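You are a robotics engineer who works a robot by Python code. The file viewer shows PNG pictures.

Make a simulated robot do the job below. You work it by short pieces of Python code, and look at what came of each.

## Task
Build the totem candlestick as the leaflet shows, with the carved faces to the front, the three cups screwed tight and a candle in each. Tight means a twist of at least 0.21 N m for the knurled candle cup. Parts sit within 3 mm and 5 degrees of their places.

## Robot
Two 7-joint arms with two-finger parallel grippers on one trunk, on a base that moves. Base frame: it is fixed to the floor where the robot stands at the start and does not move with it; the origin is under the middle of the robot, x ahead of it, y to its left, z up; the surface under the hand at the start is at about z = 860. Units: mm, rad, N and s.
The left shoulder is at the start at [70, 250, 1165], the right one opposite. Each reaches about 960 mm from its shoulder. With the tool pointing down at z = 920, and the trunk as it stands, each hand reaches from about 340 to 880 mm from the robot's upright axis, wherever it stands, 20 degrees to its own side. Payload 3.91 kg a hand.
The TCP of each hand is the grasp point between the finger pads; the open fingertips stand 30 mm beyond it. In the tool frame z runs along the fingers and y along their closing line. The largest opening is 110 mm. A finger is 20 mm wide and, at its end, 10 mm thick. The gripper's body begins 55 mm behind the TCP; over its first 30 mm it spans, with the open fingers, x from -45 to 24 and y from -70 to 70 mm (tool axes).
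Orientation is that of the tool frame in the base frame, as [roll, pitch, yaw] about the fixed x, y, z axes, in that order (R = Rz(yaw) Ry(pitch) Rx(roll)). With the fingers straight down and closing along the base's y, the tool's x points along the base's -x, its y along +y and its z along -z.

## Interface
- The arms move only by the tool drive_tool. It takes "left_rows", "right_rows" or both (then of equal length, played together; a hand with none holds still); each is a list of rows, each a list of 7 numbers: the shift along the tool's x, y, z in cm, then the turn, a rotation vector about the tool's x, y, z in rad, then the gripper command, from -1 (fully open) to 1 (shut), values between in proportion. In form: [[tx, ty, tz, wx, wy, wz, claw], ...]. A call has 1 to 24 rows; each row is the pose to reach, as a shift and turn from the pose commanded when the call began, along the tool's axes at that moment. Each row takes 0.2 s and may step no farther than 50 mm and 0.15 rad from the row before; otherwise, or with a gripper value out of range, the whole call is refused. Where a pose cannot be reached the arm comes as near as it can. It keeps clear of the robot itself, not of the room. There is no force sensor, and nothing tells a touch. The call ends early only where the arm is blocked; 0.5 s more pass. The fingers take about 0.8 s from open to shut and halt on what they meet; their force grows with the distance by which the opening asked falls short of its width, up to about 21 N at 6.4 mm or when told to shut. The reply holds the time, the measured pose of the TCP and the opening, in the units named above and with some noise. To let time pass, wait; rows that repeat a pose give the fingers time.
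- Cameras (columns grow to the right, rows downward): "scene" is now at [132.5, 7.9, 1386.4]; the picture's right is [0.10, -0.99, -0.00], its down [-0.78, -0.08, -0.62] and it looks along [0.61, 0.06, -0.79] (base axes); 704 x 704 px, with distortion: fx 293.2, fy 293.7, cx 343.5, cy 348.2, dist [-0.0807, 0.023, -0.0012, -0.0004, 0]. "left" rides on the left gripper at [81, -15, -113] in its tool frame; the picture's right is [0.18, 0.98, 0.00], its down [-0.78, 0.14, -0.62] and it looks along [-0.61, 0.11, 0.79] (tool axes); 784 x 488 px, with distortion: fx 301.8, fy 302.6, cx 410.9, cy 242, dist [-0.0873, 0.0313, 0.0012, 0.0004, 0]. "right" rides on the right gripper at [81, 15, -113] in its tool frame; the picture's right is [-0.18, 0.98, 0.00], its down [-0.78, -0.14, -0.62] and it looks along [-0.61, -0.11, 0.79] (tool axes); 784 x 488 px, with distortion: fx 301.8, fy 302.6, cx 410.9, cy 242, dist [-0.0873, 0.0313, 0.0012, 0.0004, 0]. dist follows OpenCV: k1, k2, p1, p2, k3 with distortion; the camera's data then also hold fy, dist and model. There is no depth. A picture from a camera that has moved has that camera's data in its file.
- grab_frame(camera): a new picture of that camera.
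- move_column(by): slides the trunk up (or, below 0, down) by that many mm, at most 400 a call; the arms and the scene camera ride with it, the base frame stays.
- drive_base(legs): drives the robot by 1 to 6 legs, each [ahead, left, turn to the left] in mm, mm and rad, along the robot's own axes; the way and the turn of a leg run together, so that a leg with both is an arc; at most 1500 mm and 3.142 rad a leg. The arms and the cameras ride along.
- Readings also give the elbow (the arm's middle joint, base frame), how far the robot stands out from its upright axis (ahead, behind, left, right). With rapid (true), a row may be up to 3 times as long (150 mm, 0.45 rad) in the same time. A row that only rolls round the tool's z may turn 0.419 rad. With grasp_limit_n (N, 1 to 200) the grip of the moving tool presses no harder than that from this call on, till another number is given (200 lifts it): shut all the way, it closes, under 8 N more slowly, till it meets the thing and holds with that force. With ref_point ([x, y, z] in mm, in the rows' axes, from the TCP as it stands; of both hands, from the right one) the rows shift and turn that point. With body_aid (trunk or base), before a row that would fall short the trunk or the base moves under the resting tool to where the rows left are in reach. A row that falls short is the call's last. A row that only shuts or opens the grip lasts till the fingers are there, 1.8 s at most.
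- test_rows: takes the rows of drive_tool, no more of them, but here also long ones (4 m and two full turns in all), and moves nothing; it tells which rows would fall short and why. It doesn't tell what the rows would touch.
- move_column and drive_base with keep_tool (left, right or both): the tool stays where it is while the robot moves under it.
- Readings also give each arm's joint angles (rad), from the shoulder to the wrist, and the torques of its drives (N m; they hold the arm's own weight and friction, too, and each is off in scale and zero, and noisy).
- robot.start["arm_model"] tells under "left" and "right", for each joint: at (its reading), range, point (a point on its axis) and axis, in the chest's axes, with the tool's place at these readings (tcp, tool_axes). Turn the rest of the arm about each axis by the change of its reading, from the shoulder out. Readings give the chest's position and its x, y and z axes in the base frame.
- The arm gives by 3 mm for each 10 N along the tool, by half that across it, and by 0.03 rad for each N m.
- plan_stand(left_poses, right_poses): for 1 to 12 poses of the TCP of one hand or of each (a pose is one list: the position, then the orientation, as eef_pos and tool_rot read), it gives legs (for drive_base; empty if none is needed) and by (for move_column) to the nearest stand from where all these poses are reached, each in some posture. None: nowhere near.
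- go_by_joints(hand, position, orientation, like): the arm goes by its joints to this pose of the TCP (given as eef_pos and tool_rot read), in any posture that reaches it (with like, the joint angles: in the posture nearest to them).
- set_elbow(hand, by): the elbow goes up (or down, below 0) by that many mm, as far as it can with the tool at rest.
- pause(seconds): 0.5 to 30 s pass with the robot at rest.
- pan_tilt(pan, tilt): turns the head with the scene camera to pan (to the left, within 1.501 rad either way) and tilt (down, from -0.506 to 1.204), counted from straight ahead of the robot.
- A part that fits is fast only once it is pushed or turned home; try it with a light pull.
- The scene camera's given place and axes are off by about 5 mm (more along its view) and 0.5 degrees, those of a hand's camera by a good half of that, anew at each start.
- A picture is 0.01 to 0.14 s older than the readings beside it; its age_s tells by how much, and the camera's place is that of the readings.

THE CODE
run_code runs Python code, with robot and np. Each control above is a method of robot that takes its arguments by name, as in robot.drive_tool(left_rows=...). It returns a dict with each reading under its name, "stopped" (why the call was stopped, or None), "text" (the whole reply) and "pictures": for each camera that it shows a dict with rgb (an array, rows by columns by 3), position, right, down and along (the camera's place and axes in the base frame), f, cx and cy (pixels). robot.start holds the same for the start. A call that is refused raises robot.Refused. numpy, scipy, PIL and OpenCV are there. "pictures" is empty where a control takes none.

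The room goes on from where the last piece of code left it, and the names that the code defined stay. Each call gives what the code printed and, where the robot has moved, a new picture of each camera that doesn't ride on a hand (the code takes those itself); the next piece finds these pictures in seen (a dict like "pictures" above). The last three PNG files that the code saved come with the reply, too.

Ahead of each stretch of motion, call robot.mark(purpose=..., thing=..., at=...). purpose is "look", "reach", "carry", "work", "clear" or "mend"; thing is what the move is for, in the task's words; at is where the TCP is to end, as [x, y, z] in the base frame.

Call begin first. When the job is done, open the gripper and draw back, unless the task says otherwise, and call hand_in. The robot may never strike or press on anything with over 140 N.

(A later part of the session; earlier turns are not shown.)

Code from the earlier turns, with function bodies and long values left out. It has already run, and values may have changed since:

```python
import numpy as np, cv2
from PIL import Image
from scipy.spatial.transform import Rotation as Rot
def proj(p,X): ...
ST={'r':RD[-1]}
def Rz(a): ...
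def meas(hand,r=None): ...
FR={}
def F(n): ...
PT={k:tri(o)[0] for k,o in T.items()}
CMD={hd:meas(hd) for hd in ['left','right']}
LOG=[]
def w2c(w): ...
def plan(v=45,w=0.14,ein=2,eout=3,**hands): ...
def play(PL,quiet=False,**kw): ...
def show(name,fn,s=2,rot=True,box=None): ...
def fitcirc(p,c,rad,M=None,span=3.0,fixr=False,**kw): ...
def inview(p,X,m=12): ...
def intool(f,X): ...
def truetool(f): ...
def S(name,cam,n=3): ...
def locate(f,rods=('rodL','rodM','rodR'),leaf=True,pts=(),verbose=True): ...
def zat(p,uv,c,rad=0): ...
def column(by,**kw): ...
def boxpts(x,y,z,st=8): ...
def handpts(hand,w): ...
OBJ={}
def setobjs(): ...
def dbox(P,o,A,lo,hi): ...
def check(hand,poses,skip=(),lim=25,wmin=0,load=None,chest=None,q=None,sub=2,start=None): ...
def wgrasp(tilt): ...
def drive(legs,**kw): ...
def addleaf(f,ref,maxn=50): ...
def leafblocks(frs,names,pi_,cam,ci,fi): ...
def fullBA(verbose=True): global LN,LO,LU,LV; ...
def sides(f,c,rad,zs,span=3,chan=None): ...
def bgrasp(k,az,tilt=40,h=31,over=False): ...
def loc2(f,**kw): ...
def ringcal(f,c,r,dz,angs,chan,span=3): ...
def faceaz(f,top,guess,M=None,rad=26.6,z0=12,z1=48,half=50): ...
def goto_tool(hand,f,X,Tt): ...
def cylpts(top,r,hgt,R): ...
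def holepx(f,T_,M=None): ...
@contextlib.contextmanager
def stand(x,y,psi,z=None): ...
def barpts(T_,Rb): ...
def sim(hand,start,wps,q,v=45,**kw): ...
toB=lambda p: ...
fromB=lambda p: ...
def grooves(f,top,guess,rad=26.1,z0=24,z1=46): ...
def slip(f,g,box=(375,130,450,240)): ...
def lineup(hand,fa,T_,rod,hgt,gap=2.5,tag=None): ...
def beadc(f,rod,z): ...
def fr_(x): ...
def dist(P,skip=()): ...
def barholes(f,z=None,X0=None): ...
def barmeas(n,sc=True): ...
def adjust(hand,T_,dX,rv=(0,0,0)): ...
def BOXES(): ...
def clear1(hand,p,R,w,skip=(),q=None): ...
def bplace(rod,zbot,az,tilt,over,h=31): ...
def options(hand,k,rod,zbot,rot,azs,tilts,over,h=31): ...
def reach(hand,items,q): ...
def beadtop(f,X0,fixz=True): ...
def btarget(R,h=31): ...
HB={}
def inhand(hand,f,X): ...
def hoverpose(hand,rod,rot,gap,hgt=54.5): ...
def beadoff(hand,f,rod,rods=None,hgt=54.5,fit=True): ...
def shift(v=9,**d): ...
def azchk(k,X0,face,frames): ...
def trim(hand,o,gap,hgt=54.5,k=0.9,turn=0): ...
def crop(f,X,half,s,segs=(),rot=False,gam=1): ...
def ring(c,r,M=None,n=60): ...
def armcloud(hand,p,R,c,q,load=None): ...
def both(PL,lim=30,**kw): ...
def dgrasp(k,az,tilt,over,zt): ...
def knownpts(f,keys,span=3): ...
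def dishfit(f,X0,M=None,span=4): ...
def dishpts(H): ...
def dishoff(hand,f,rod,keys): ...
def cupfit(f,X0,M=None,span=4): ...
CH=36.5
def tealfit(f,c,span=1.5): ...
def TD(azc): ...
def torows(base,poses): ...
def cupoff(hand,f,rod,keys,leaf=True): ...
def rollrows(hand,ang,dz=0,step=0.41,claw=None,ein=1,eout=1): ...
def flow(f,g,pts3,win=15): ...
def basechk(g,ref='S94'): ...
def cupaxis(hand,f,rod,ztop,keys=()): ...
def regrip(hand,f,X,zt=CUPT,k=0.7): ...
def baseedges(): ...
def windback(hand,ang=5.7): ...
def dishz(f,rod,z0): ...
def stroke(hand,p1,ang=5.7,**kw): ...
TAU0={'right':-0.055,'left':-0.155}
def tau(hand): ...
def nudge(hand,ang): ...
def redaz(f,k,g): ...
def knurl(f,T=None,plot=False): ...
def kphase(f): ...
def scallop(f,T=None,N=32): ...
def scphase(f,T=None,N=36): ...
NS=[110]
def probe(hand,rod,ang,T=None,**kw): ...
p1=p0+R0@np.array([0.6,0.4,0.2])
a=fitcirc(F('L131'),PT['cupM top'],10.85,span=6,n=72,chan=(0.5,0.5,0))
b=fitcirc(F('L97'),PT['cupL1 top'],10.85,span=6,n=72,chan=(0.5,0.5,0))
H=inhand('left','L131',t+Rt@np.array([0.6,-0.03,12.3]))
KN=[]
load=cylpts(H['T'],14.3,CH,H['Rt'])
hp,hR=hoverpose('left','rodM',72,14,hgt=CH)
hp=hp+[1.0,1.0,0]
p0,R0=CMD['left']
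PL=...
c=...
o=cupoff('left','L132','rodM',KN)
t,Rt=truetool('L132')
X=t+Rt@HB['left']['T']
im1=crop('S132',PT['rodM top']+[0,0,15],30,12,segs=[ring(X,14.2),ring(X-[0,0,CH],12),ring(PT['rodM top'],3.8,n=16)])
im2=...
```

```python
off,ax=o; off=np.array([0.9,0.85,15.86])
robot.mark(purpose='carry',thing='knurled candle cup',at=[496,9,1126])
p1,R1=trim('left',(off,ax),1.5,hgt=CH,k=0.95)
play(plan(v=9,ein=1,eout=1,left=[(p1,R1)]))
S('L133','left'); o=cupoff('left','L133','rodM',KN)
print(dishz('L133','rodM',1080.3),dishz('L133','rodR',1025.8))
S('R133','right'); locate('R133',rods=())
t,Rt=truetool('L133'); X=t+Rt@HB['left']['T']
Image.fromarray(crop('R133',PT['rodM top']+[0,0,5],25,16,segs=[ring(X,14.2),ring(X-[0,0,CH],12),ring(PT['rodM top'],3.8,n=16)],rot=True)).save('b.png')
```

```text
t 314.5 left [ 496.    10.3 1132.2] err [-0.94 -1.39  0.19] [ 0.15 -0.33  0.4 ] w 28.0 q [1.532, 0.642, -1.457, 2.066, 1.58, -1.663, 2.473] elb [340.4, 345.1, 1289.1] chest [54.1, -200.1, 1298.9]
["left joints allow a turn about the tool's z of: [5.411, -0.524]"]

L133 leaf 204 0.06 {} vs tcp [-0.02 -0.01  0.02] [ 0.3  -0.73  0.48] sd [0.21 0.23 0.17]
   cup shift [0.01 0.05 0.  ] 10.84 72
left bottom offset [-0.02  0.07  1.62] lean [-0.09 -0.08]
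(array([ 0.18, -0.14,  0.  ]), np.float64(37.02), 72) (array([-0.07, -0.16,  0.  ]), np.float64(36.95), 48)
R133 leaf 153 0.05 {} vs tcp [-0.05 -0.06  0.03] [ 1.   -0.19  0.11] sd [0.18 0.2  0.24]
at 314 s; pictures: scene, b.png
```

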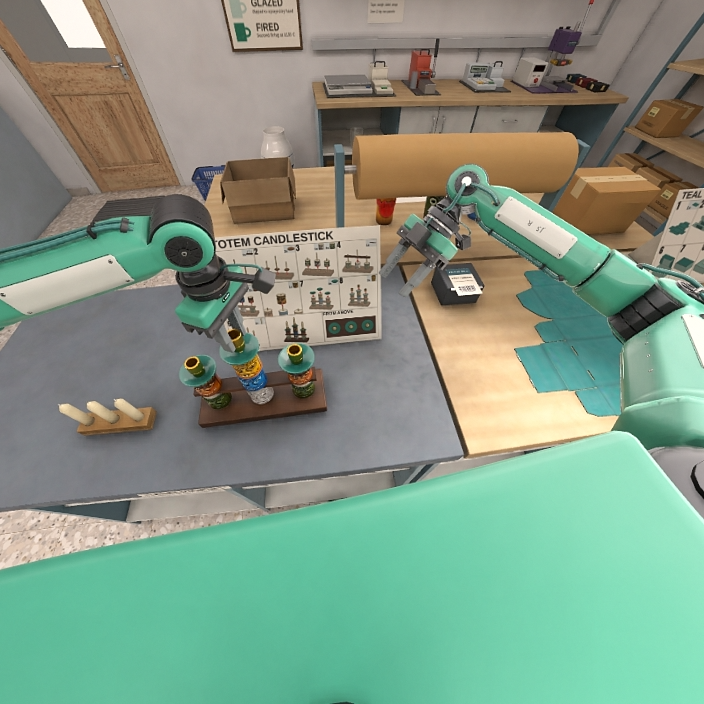

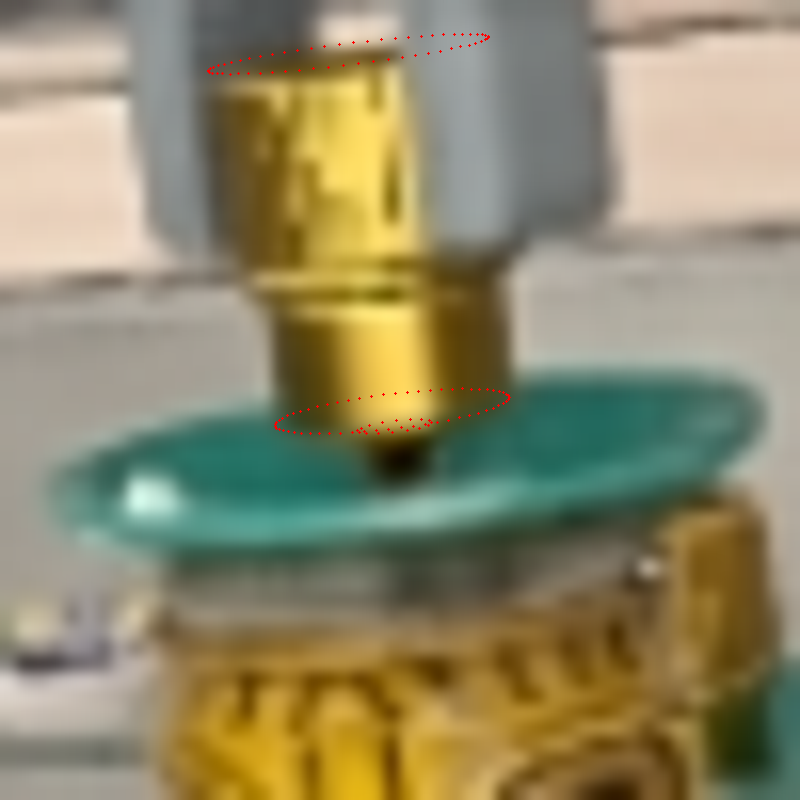

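```python
robot.mark(purpose='carry',thing='knurled candle cup',at=[496,9,1126])
shift(v=4,left=[0,0.05,-6.7])
S('L134','left'); o=cupoff('left','L134','rodM',KN); print(ST['r']['left_joint torques'])
X=cupaxis('left','L134','rodM',1114,KN)
```

```text
t 315.4 left [ 495.2    9.  1127. ] err [-1.74 -2.74  1.69] [ 0.15 -0.33  0.4 ] w 28.0 q [1.529, 0.644, -1.466, 2.066, 1.573, -1.655, 2.471] elb [341.9, 346.9, 1285.5] chest [53.6, -200.6, 1298.0]
["left joints allow a turn about the tool's z of: [5.411, -0.524]"]

L134 leaf 203 0.05 {} vs tcp [-0.02 -0.01  0.01] [ 0.59  0.04 -0.46] sd [0.21 0.23 0.16]
   cup shift [0.03 0.06 0.  ] 10.84 72
left bottom offset [-0.52 -0.45 -4.51] lean [-0.09 -0.08]
[19.91, 0.35, 7.76, -1.42, -0.1, -0.19, -0.18]
L134 leaf 206 0.05 {} vs tcp [-0.02 -0.01  0.01] [ 0.59  0.04 -0.46] sd [0.21 0.23 0.16]
L134 cup top z 1113.41 side miss [-0.47  0.07] r 10.91 72 | rod in tool [ 0.03  0.05 13.09] lean [0.26 0.08]
at 315 s; pictures: scene
```

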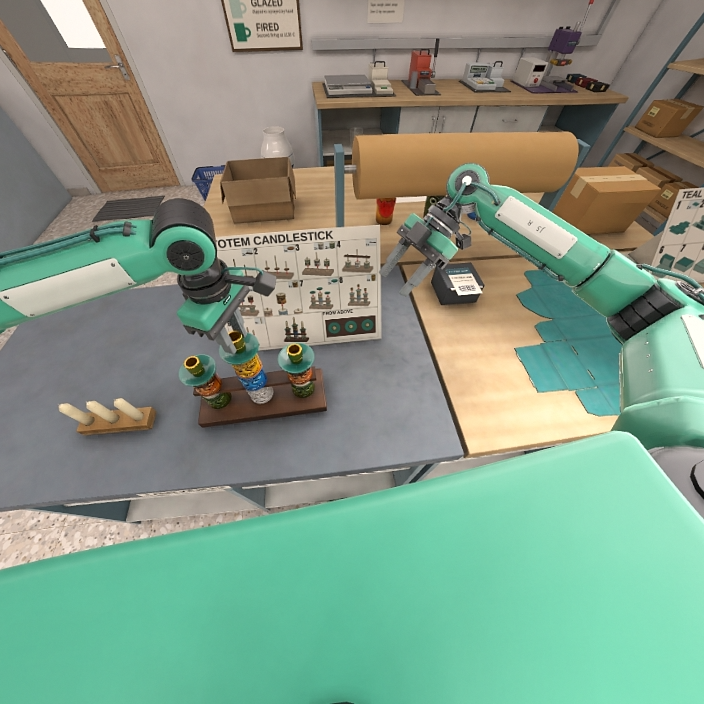

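```python
rows=rollrows('left',5.3,5.3/6.283*1.25,claw=1.0)
ok=both({'left':rows},lim=35,left=dict(skip=('rodM',)))
if ok:
    robot.mark(purpose='work',thing='knurled candle cup',at=[496,9,1125])
    play({'left':rows}); S('L135','left'); S('R135','right'); print('tau',tau('left'))
    if abs(tau('left'))<0.15 and not ST['r']['stopped']:
        windback('left',5.7)
        S('L136','left'); X=cupaxis('left','L136','rodM',1113,KN); print(dishz('L136','rodM',1080.3),dishz('L136','rodR',1025.8)); ZM=[(5.3,X[2])]
        show('L136','a.png',1.5)
```

```text
left ik err 0.0 q [ 1.52  0.64 -1.47  2.05  1.57 -1.65 -2.85] elbow [ 341.  347. 1284.] | finger-dish3M 12@13, finger-yellow3 27@13
arms apart 238 @ 13 | 14 every row is in reach
t 318.7 left [ 495.7   10.3 1126.3] err [-1.24 -1.44  2.05] [-0.07 -0.22  0.1 ] w 27.9 q [1.524, 0.644, -1.457, 2.068, 1.574, -1.66, -2.834] elb [342.6, 349.3, 1285.6] chest [53.5, -200.8, 1295.7]
["left joints allow a turn about the tool's z of: [0.175, -5.76]"]
tau 0.024999999999999994
t 322.7 q7 2.878 tau7 -0.15 elb [341.0, 349.0, 1289.1]
L136 leaf 152 0.07 {} vs tcp [ 0.03 -0.   -0.03] [-0.94 -0.95  0.87] sd [0.24 0.22 0.17]
L136 cup top z 1112.17 side miss [-0.05 -0.01] r 10.96 72 | rod in tool [-0.3   0.14 12.44] lean [-0.04  0.08]
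(array([ 0.79, -0.62,  0.  ]), np.float64(36.87), 58) (array([ 0.51, -0.49,  0.  ]), np.float64(36.95), 44)
at 323 s; pictures: scene, a.png
```

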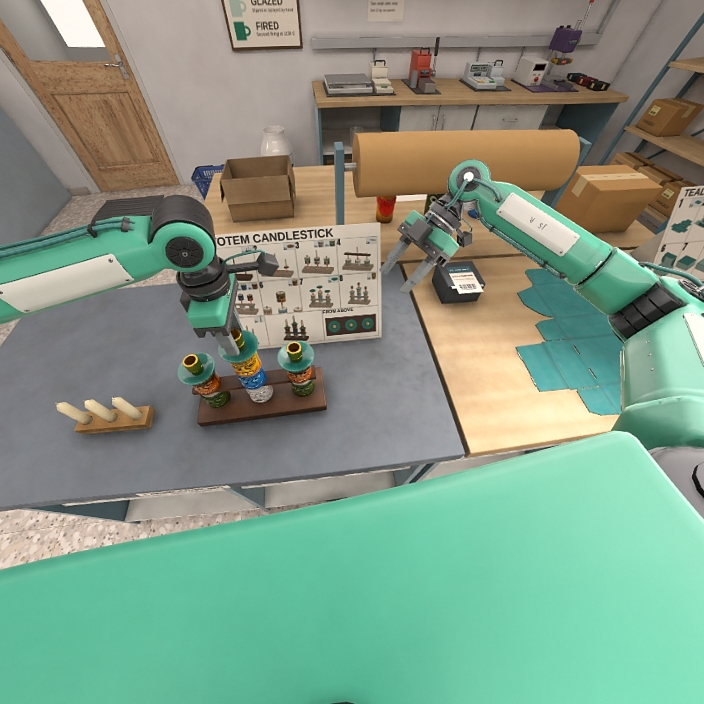

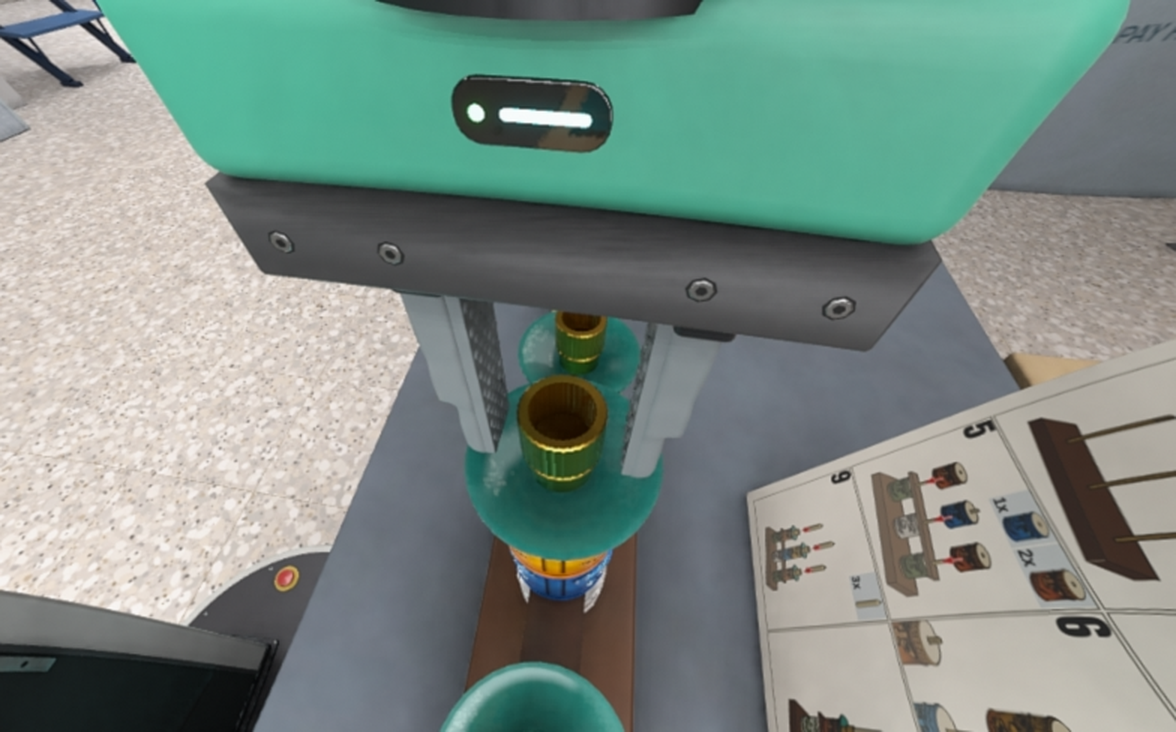

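```python
robot.mark(purpose='work',thing='knurled candle cup',at=[496,9,1123])
f='L136'; tot=5.3
for k,(fa,fb) in enumerate((('L137','L138'),('L139','L140'))):
    p1=regrip('left',f,X,zt=12.4); print(p1-CMD['left'][0])
    if np.linalg.norm(p1-CMD['left'][0])>2.5: break
    stroke('left',p1,5.7); tot+=5.7; print('tau',tau('left')); S(fa,'left')
    if abs(tau('left'))>0.15 or ST['r']['stopped']: break
    windback('left',5.7)
    S(fb,'left'); X=cupaxis('left',fb,'rodM',1114-tot/6.283*1.25,KN); f=fb; ZM.append((tot,X[2]))
print(ZM)
```

```text
[-0.12  0.2  -0.04]
t 326.9 q7 -2.831 tau [19.87, 0.35, 7.98, -2.13, -0.28, -0.1, -0.14] w 28.1 err [-0.17  0.01  0.27]
tau -0.014999999999999986
t 330.8 q7 2.873 tau7 -0.22 elb [344.0, 349.2, 1284.5]
L138 leaf 155 0.07 {} vs tcp [ 0.01  0.01 -0.03] [ 0.65 -0.54  0.34] sd [0.24 0.21 0.17]
L138 cup top z 1111.49 side miss [-0.42 -0.11] r 10.91 72 | rod in tool [ 0.48  0.07 11.38] lean [0.02 0.07]
[-0.02 -0.34  1.02]
t 334.8 q7 -2.833 tau [23.03, 1.73, 10.2, -1.96, -0.55, -0.2, -0.22] w 28.1 err [-0.09 -0.   -0.01]
tau 0.065
t 338.6 q7 2.871 tau7 -0.21 elb [339.6, 350.0, 1286.6]
L140 leaf 158 0.07 {} vs tcp [ 0.06  0.01 -0.21] [ 0.75 -1.18 -0.22] sd [0.27 0.34 0.19]
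L140 cup top z 1109.71 side miss [-0.05 -0.01] r 10.97 72 | rod in tool [-0.67  0.61 13.36] lean [-0.09 -0.12]
[(5.3, np.float64(1112.1663514858847)), (11.0, np.float64(1111.4866500723413)), (16.7, np.float64(1109.7073688355629))]
at 339 s; pictures: scene
```

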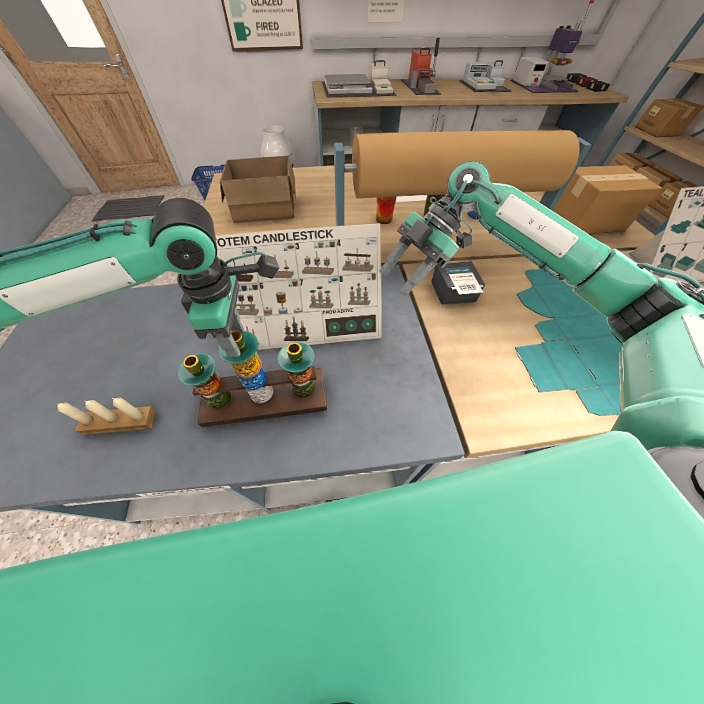

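```python
S('S140','scene'); basechk('S140')
def byrad(f,X,r0=10.86):
    p=F(f); c=np.array(p['position']); o=fitcirc(p,X,10.85,span=2,n=72,chan=(0.5,0.5,0)); return c+(o['c']-c)*r0/o['r']
Xr=byrad('L140',X); print(Xr,intool('L140',Xr)); Xm=(X+Xr)/2
robot.mark(purpose='work',thing='knurled candle cup',at=[496,9,1122])
p1=regrip('left','L140',Xm,zt=12.4); print(p1-CMD['left'][0])
stroke('left',p1,5.7); tot+=5.7; print('tau',tau('left')); S('L141','left')
if abs(tau('left'))<0.15 and not ST['r']['stopped']:
    windback('left',5.7)
    S('L142','left'); X=cupaxis('left','L142','rodM',1114-tot/6.283*1.25,KN); ZM.append((tot,X[2])); Xr=byrad('L142',X); print(Xr,intool('L142',Xr))
    S('R142','right'); locate('R142',rods=())
    Image.fromarray(np.hstack([crop('R142',PT[k+' top']+[0,0,5],30,12,rot=True) for k in('rodM','rodR')])).save('b.png')
```

```text
base px [[0.1599999964237213, 0.029999999329447746], [-0.2800000011920929, 0.03999999910593033], [-0.09000000357627869, 0.3700000047683716], [-8.680000305175781, 5.53000020980835], [-1.2899999618530273, 4.539999961853027]]
[ 496.44    8.15 1110.95] [ 0.12  0.48 12.12]
[-0.4   0.16 -0.34]
t 343.1 q7 -2.831 tau [20.12, 0.85, 7.96, -1.74, -0.32, -0.21, -0.16] w 28.3 err [-0.26 -0.07  0.27]
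tau 0.0050000000000000044
t 347.0 q7 2.876 tau7 -0.25 elb [339.6, 347.8, 1291.6]
L142 leaf 154 0.07 {} vs tcp [-0.05 -0.02 -0.01] [ 0.74 -1.74  0.64] sd [0.25 0.23 0.17]
L142 cup top z 1108.95 side miss [-0.29 -0.08] r 10.97 72 | rod in tool [ 0.33 -0.44 13.02] lean [ 0.12 -0.1 ]
[ 496.17    8.13 1110.13] [ 1.08 -0.56 11.84]
R142 leaf 153 0.06 {} vs tcp [-0.05 -0.05  0.03] [ 0.11 -0.79 -0.13] sd [0.17 0.2  0.24]
at 347 s; pictures: scene, b.png
```

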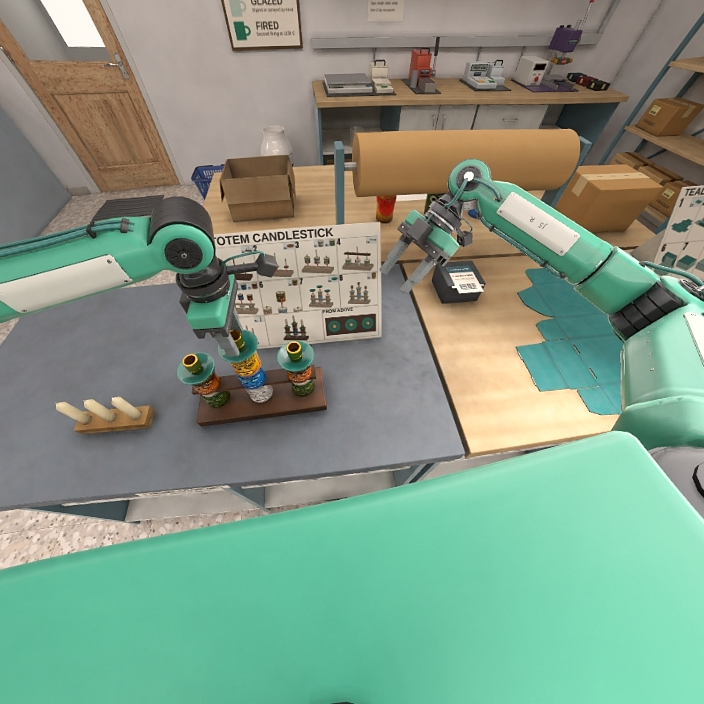

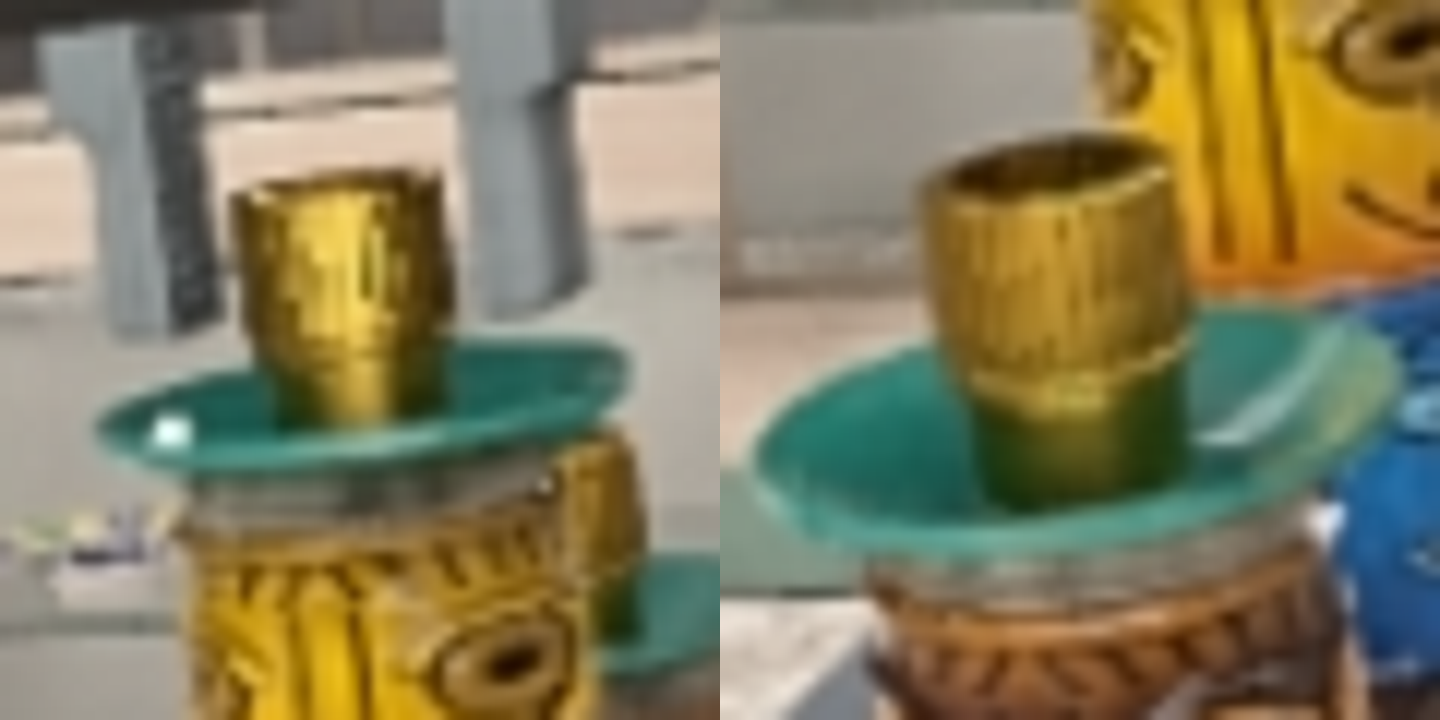

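```python
TAU0['left']=-0.175
robot.mark(purpose='work',thing='knurled candle cup',at=[496,9,1121])
p1=regrip('left','L142',(X+Xr)/2,zt=12.4); print(p1-CMD['left'][0])
stroke('left',p1,3.9); tot+=3.9; print('tau',tau('left')); S('L143','left'); NS[0]=143
X=cupaxis('left','L143','rodM',1108.6,KN); print(byrad('L143',X)); print(scphase('L143'))
```

```text
[ 0.39 -0.46 -0.03]
t 350.5 q7 -1.026 tau [20.21, -0.3, 7.52, -0.28, 0.29, -0.45, -0.28] w 27.7 err [ 0.19 -0.08  0.39]
tau 0.10500000000000004
L143 leaf 231 0.07 {} vs tcp [-0.06 -0.07  0.06] [1.83 0.53 0.28] sd [0.3  0.21 0.25]
L143 cup top z 1108.29 side miss [ 0.21 -0.11] r 10.85 72 | rod in tool [-1.46  0.04 12.02] lean [0.07 0.09]
[ 496.45    8.77 1108.2 ]
([(0.106, 164), (0.056, 177)], np.float64(51.9))
at 350 s; pictures: scene
```

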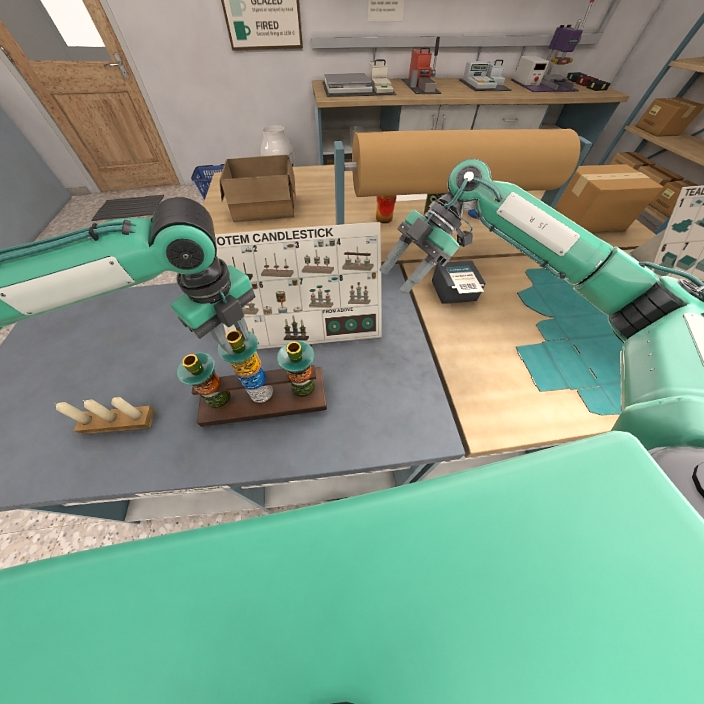

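```python
robot.mark(purpose='work',thing='knurled candle cup',at=[496,9,1120])
probe('left','rodM',0.611,T=np.array([-1.4,0,12.])); tot+=0.611
print(ST['r']['left_joint torques'], np.degrees(Rot.from_matrix(meas('left')[1]@CMD['left'][1].T).as_rotvec()))
```

```text
L144 t 351.2 q7 -1.63 tau 0.29 w 27.7 turned -34.6 | phase in hand [-8  0] in world [158. 166.] amp 0.115
[20.49, -0.66, 8.4, -0.22, 0.41, -0.33, -0.46] [ 0.11 -0.18  0.85]
at 351 s; pictures: scene
```

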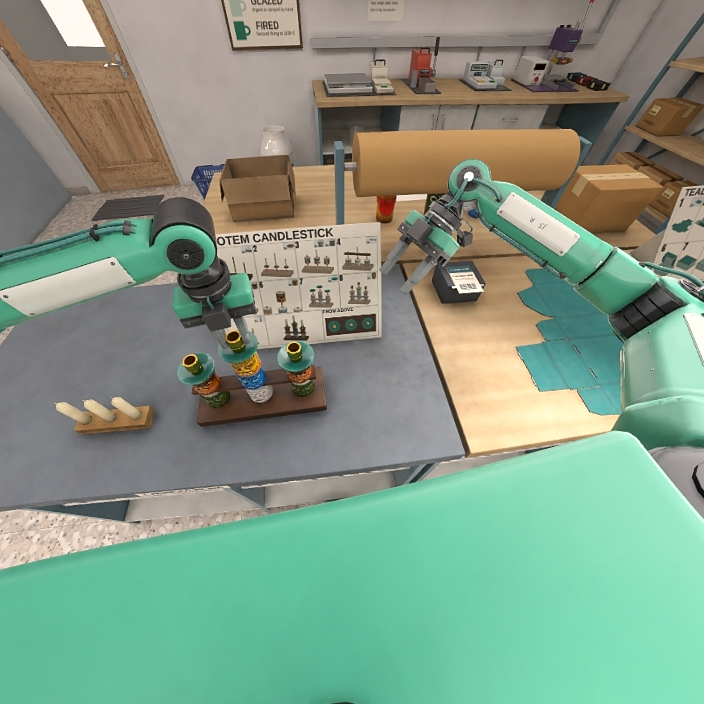

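```python
robot.mark(purpose='work',thing='knurled candle cup',at=[496,9,1120])
probe('left','rodM',0.14,T=np.array([-1.4,0,12.])); tot+=0.14
print(ST['r']['left_joint torques'], np.degrees(Rot.from_matrix(meas('left')[1]@CMD['left'][1].T).as_rotvec()))
X=cupaxis('left','L145','rodM',1108.2,KN)
S('S145','scene'); basechk('S145'); locate('S145',rods=()); S('R145','right'); locate('R145',rods=())
show('L145','a.png',1.5)
c0=np.array([425,353,930.])
Image.fromarray(np.hstack([crop('S145',c0,65,7),crop('R145',c0,65,7,rot=True)])).save('b.png')
print([k for k in FR if inview(F(k),np.array([434,291,970.]),20) and inview(F(k),np.array([434,291,890.]),20)])
```

```text
L145 t 352.0 q7 -1.773 tau 0.24 w 27.7 turned -8.2 | phase in hand [-19 -23] in world [-84. -88.] amp 0.119
[20.48, 0.74, 7.93, 1.0, 0.95, -0.67, -0.42] [ 0.11 -0.31  0.67]
L145 leaf 0  {} vs tcp [-0.    0.01 -0.01] [ 0.09  0.   -0.03] sd [0.78 0.77 0.77]
L145 cup top z 1110.0 side miss [-0.15  0.45] r 10.68 72 | rod in tool [-0.26 -0.11 10.38] lean [0.21 0.07]
base px [[0.10000000149011612, 0.07000000029802322], [-0.12999999523162842, -0.0], [-0.10000000149011612, 0.25999999046325684], [-8.630000114440918, 6.230000019073486], [-2.990000009536743, -2.690000057220459]]
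S145 leaf 44 0.05 {} vs tcp [ 0.   -0.    0.01] [0.04 0.07 0.02] sd [0.25 0.22 0.25]
R145 leaf 158 0.05 {} vs tcp [-0.03 -0.04  0.03] [ 0.22 -0.72  0.32] sd [0.17 0.19 0.23]
['S0', 'S1', 'S2', 'S3', 'S6', 'S16', 'S17', 'S21', 'R26', 'R27', 'R28', 'S29', 'S34', 'S35', 'L36', 'L37', 'L38', 'S39', 'L43', 'L46', 'S46', 'S47', 'L49', 'L50', 'S50', 'S51', 'L51', 'L55', 'S55', 'L56', 'S56', 'L57', 'S57', 'L58', 'S58', 'L59', 'S59', 'L60', 'S60', 'L61', 'S61', 'S62', 'S63', 'S65', 'S66', 'S70', 'R72', 'S72', 'R73', 'R74', 'L77', 'S77', 'L78', 'L79', 'S82', 'S86', 'L89', 'L91', 'S91', 'L92', 'S92', 'L93', 'L94', 'S94', 'R95', 'S95', 'R96', 'R97', 'R98', 'R100', 'S100', 'R101', 'R102', 'S102', 'R103', 'R104', 'R105', 'R106', 'R107', 'R114', 'S114', 'R115', 'L116', 'R116', 'S116', 'L117', 'L118', 'L119', 'L120', 'L121', 'L122', 'L123', 'L124', 'S124', 'L125', 'L126', 'S128', 'L129', 'S129', 'R129', 'L130', 'L131', 'S131', 'L132', 'R132', 'S132', 'L133', 'R133', 'L134', 'L135', 'R135', 'L136', 'L137', 'L138', 'L139', 'L140', 'S140', 'L141', 'L142', 'R142', 'L145', 'S145', 'R145']
at 352 s; pictures: scene, a.png, b.png
```

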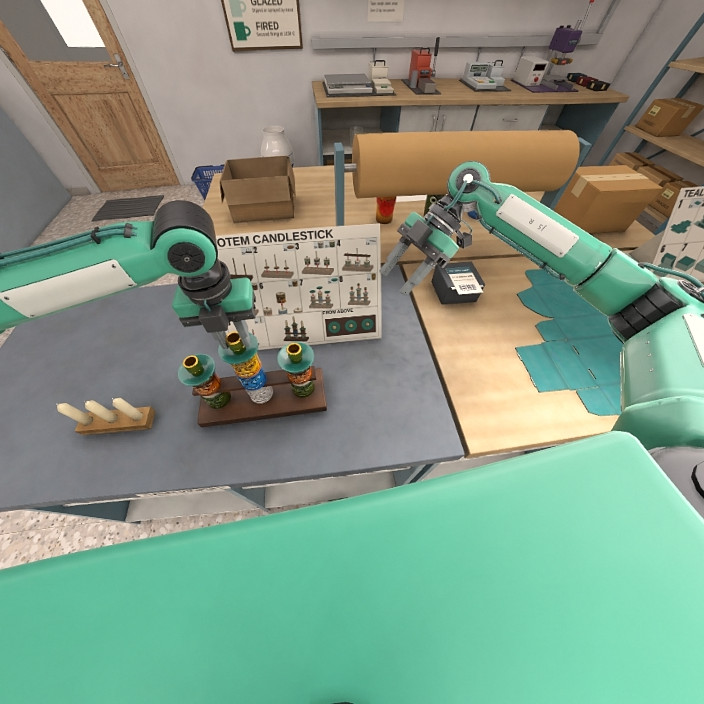

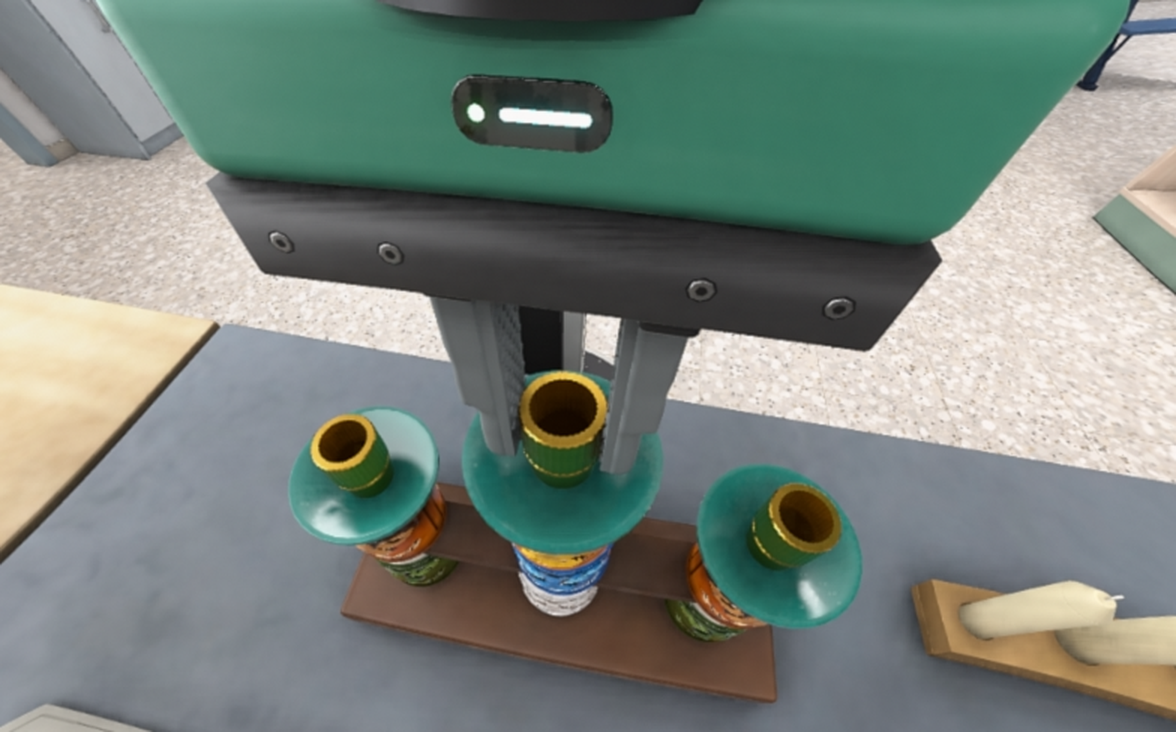

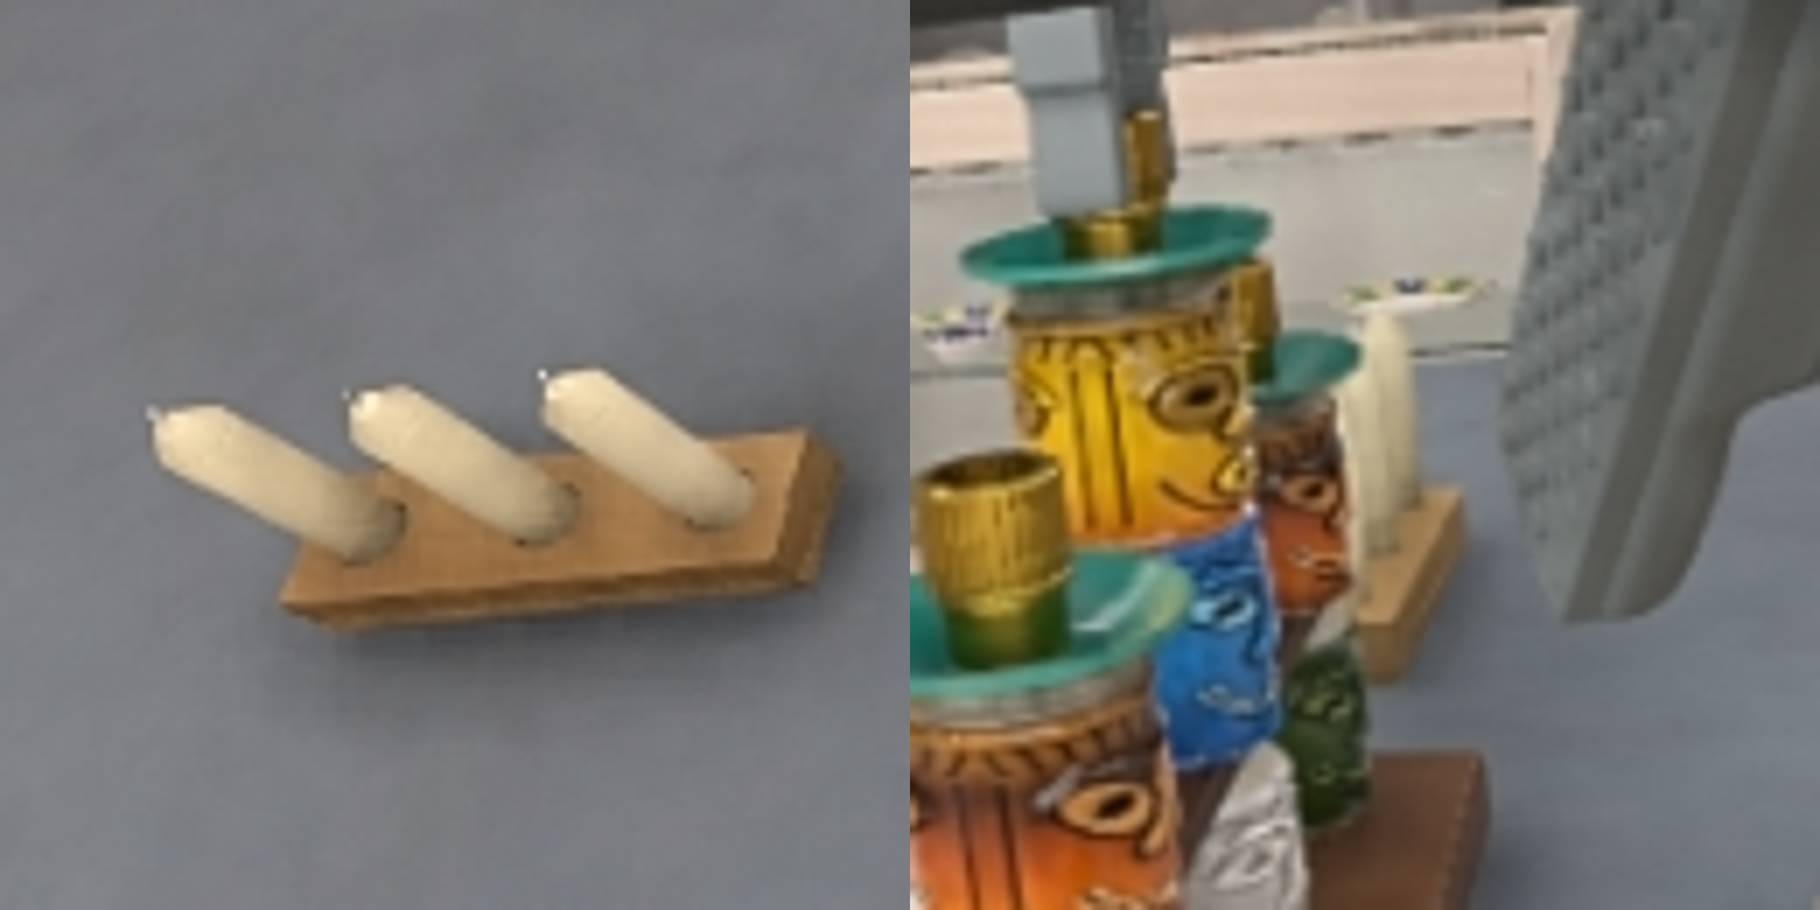

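```python
robot.mark(purpose='work',thing='knurled candle cup',at=[496,9,1120])
probe('left','rodM',0.262,T=np.array([-1.4,0,12.])); tot+=0.262
print(ST['r']['left_joint torques'], np.degrees(Rot.from_matrix(meas('left')[1]@CMD['left'][1].T).as_rotvec()))
S('S146','scene'); basechk('S146')
for r in LOG[-40:]:
    print(r['time'],r['left_joint angles'][6],r['left_joint torques'][6],r['left_gripper_width'])
```

```text
L146 t 352.6 q7 -2.032 tau 0.28 w 27.7 turned -14.8 | phase in hand [-24 -17] in world [149. 156.] amp 0.11
[19.81, -0.06, 8.1, 0.86, 0.61, -0.64, -0.45] [ 0.05 -0.32  0.85]
base px [[0.1599999964237213, 0.05999999865889549], [-0.15000000596046448, 0.009999999776482582], [-0.17000000178813934, 0.38999998569488525], [-8.239999771118164, 5.96999979019165], [-3.109999895095825, -2.5399999618530273]]
257.4 1.178 -0.12 27.9
258.1 1.178 -0.23 27.9
259.0 1.176 -0.21 27.9
259.3 1.176 -0.13 27.9
259.9 1.176 -0.18 27.9
260.5 1.176 -0.13 27.9
261.1 1.176 -0.14 27.9
261.7 1.176 -0.13 27.9
265.4 2.262 -0.21 27.9
266.3 2.253 -0.14 27.9
267.2 2.253 -0.17 27.9
270.5 -2.84 -0.21 27.9
274.6 2.85 -0.15 42.8
279.0 -2.838 -0.18 27.5
282.9 2.855 -0.12 41.7
287.2 -2.836 -0.16 28.1
291.0 2.85 -0.16 42.2
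295.5 -2.838 -0.17 28.1
299.4 2.855 -0.1 42.2
302.8 -1.337 -0.49 28.5
303.4 -1.433 -0.48 28.5
303.9 -1.443 -0.19 46.3
307.3 1.073 -0.1 49.4
308.4 1.066 -0.25 40.3
309.4 1.063 -0.14 28.0
313.5 2.471 -0.13 28.0
314.5 2.473 -0.16 28.0
315.4 2.471 -0.18 28.0
318.7 -2.834 -0.18 27.9
322.7 2.878 -0.15 41.8
326.9 -2.831 -0.14 28.1
330.8 2.873 -0.22 41.8
334.8 -2.833 -0.22 28.1
338.6 2.871 -0.21 42.2
343.1 -2.831 -0.16 28.3
347.0 2.876 -0.25 42.5
350.5 -1.026 -0.28 27.7
351.2 -1.63 -0.46 27.7
352.0 -1.773 -0.42 27.7
352.6 -2.032 -0.45 27.7
at 353 s; pictures: scene
```

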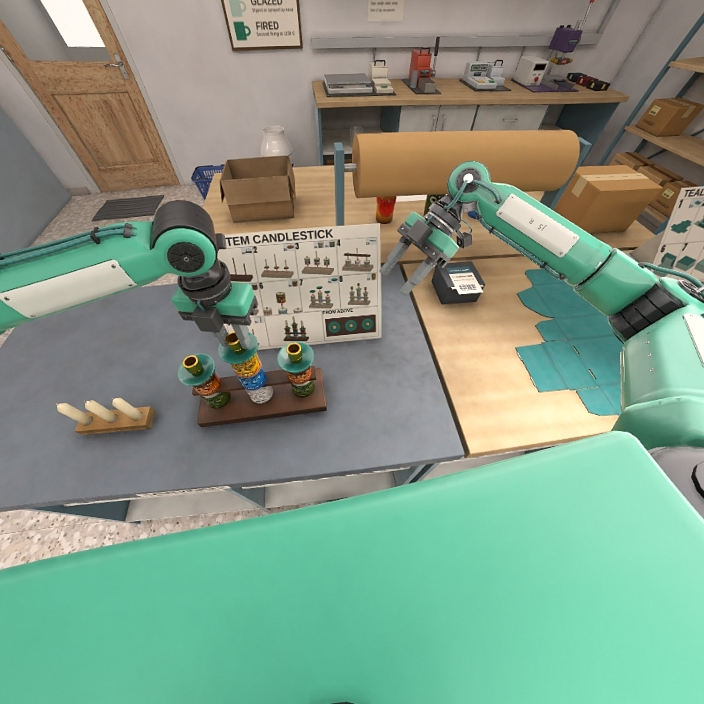

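```python
S('R146','right'); locate('R146',rods=()); locate('S146',rods=())
Image.fromarray(np.hstack([crop(f,PT['rodM top']-[0,0,75],75,6,rot=True) for f in('R116','R146')])).save('a.png')
c1=np.array([434,291,930.])
for f in FR:
    if f[0]=='L' and inview(F(f),np.array([434,291,970.]),10): print(f,np.round(F(f)['position']),proj(F(f),c1).round(),'dev' in FR[f], end=' | ')
```

```text
R146 leaf 153 0.05 {} vs tcp [-0.04 -0.03  0.04] [ 0.18 -0.73 -0.1 ] sd [0.17 0.2  0.24]
S146 leaf 46 0.05 {} vs tcp [ 0.   -0.    0.01] [0.04 0.06 0.  ] sd [0.25 0.22 0.25]
L0 [ 440.  241. 1244.] [469.  20.] True | L6 [ 440.  241. 1244.] [468.  21.] True | L16 [ 441.  242. 1363.] [452.  19.] True | L36 [247. 369. 984.] [532. 234.] True | L37 [253. 364. 937.] [534. 309.] True | L38 [254. 365. 937.] [533. 309.] True | L43 [ 257.   16. 1130.] [694. 113.] True | L46 [ 257.   16. 1130.] [694. 113.] True | L49 [ 257.   15. 1130.] [694. 113.] True | L50 [ 258.   14. 1130.] [695. 112.] True | L51 [ 258.   14. 1130.] [695. 112.] True | L55 [ 257.   16. 1130.] [694. 113.] True | L56 [ 257.   16. 1130.] [694. 113.] True | L57 [ 257.   16. 1130.] [694. 113.] True | L58 [ 257.   16. 1130.] [694. 113.] True | L59 [ 257.   16. 1130.] [694. 113.] True | L60 [ 257.   16. 1130.] [694. 113.] True | L61 [ 257.   16. 1130.] [694. 113.] True | L77 [ 422.  -12. 1254.] [667. 133.] True | L78 [ 421.  -14. 1243.] [675. 138.] True | L79 [ 422.  -13. 1232.] [682. 141.] True | L89 [ 251.  352. 1044.] [258. 332.] True | L91 [ 419.   -6. 1238.] [692. 115.] True | L92 [ 418.   -7. 1227.] [700. 120.] True | L93 [ 418.   -8. 1211.] [714. 125.] True | L94 [ 419.   -5. 1208.] [716. 125.] True | L116 [ 467.   27. 1199.] [466. 270.] True | L117 [ 468.   30. 1187.] [468. 276.] True | L118 [ 468.   29. 1181.] [468. 280.] True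 | L119 [ 547.   66. 1179.] [285. 250.] True | L120 [ 515.   36. 1179.] [374. 286.] True | L121 [ 546.   69. 1178.] [284. 250.] True | L122 [ 516.   37. 1177.] [372. 286.] True | L123 [ 546.   67. 1175.] [283. 251.] True | L124 [ 515.   37. 1177.] [373. 286.] True | L125 [ 547.   67. 1175.] [283. 253.] True | L126 [ 515.   36. 1175.] [372. 288.] True | L129 [ 271.  122. 1051.] [596. 345.] True | L130 [ 272.  124. 1017.] [618. 391.] True | L131 [ 272.  125. 1017.] [618. 391.] True | L132 [ 486.  -68. 1256.] [473. 288.] True | L133 [ 485.  -68. 1242.] [474. 295.] True | L134 [ 484.  -69. 1236.] [474. 298.] True | L135 [ 554.  -42. 1235.] [292. 281.] True | L136 [ 517.  -67. 1234.] [398. 307.] True | L137 [ 553.  -42. 1232.] [290. 282.] True | L138 [ 516.  -67. 1232.] [399. 307.] True | L139 [ 552.  -43. 1231.] [290. 282.] True | L140 [ 517.  -67. 1232.] [400. 308.] True | L141 [ 553.  -41. 1231.] [289. 283.] True | L142 [ 516.  -66. 1231.] [398. 309.] True | L144 [ 567.   45. 1230.] [74. 24.] True | L145 [ 570.   34. 1230.] [101.  80.] True | L146 [ 574.   14. 1230.] [145. 157.] True |
at 353 s; pictures: a.png
```

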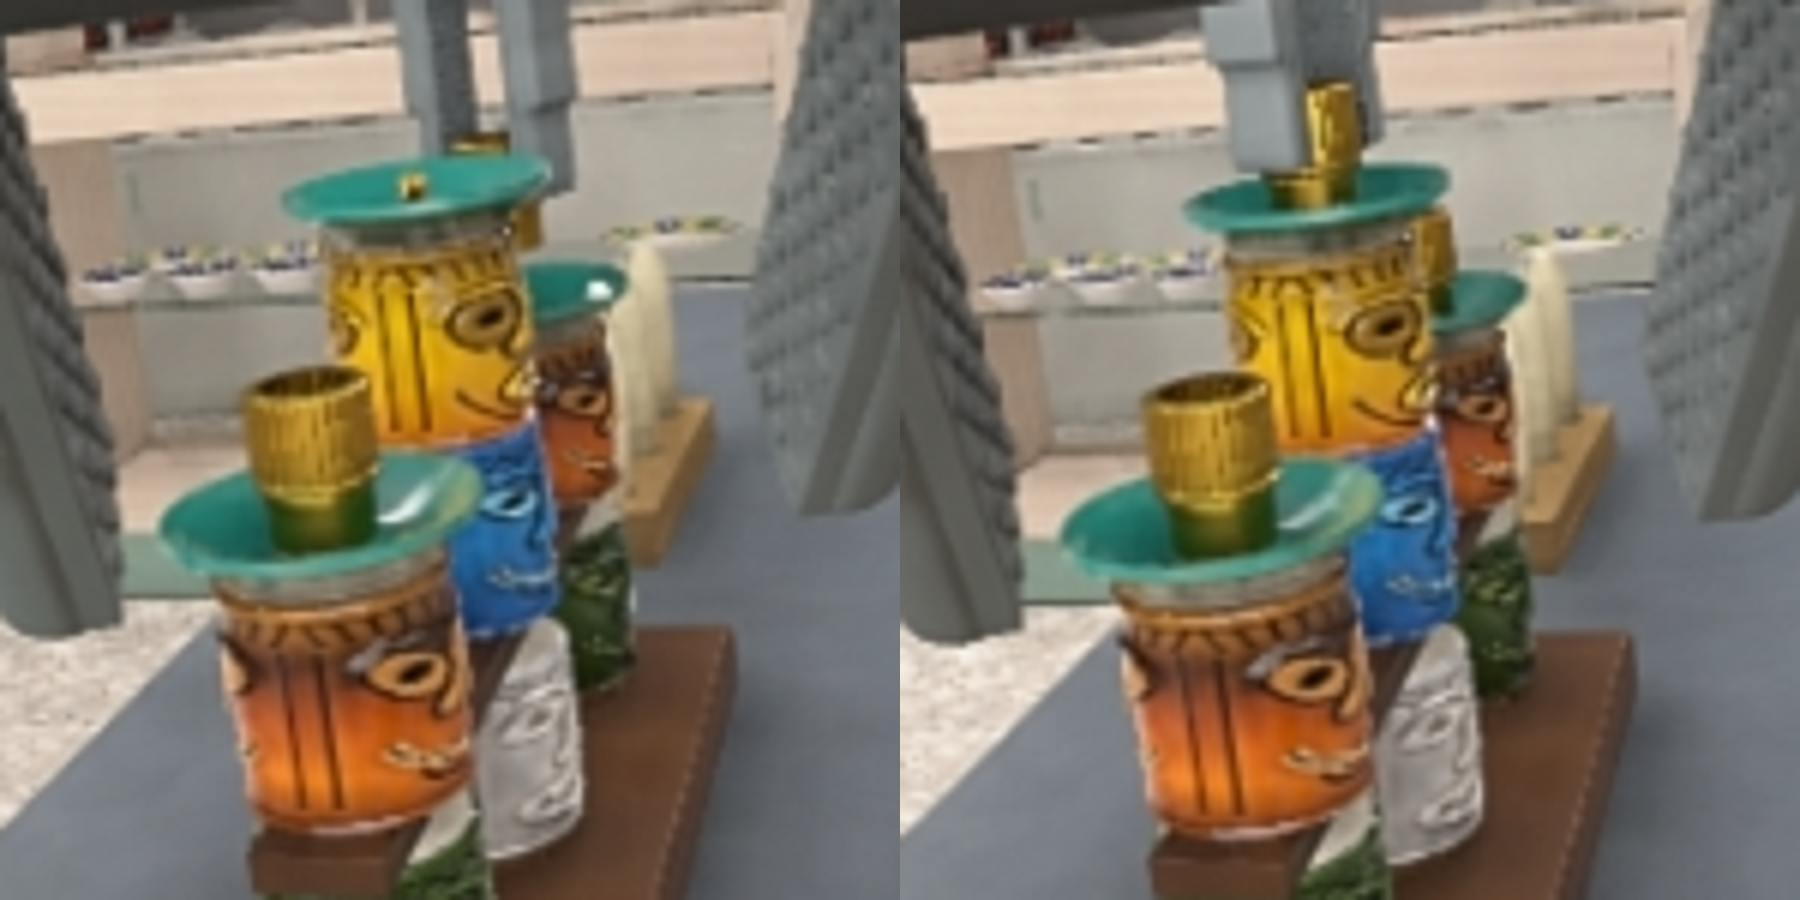

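```python
c0=np.array([428,335,930.])
ims=[crop(f,c0,150,2,rot=True) for f in('L37','L89','L146','L129','L43','L77')]
Image.fromarray(np.vstack([np.hstack(ims[:3]),np.hstack(ims[3:])])).save('a.png')
```

```text
at 353 s; pictures: a.png
```

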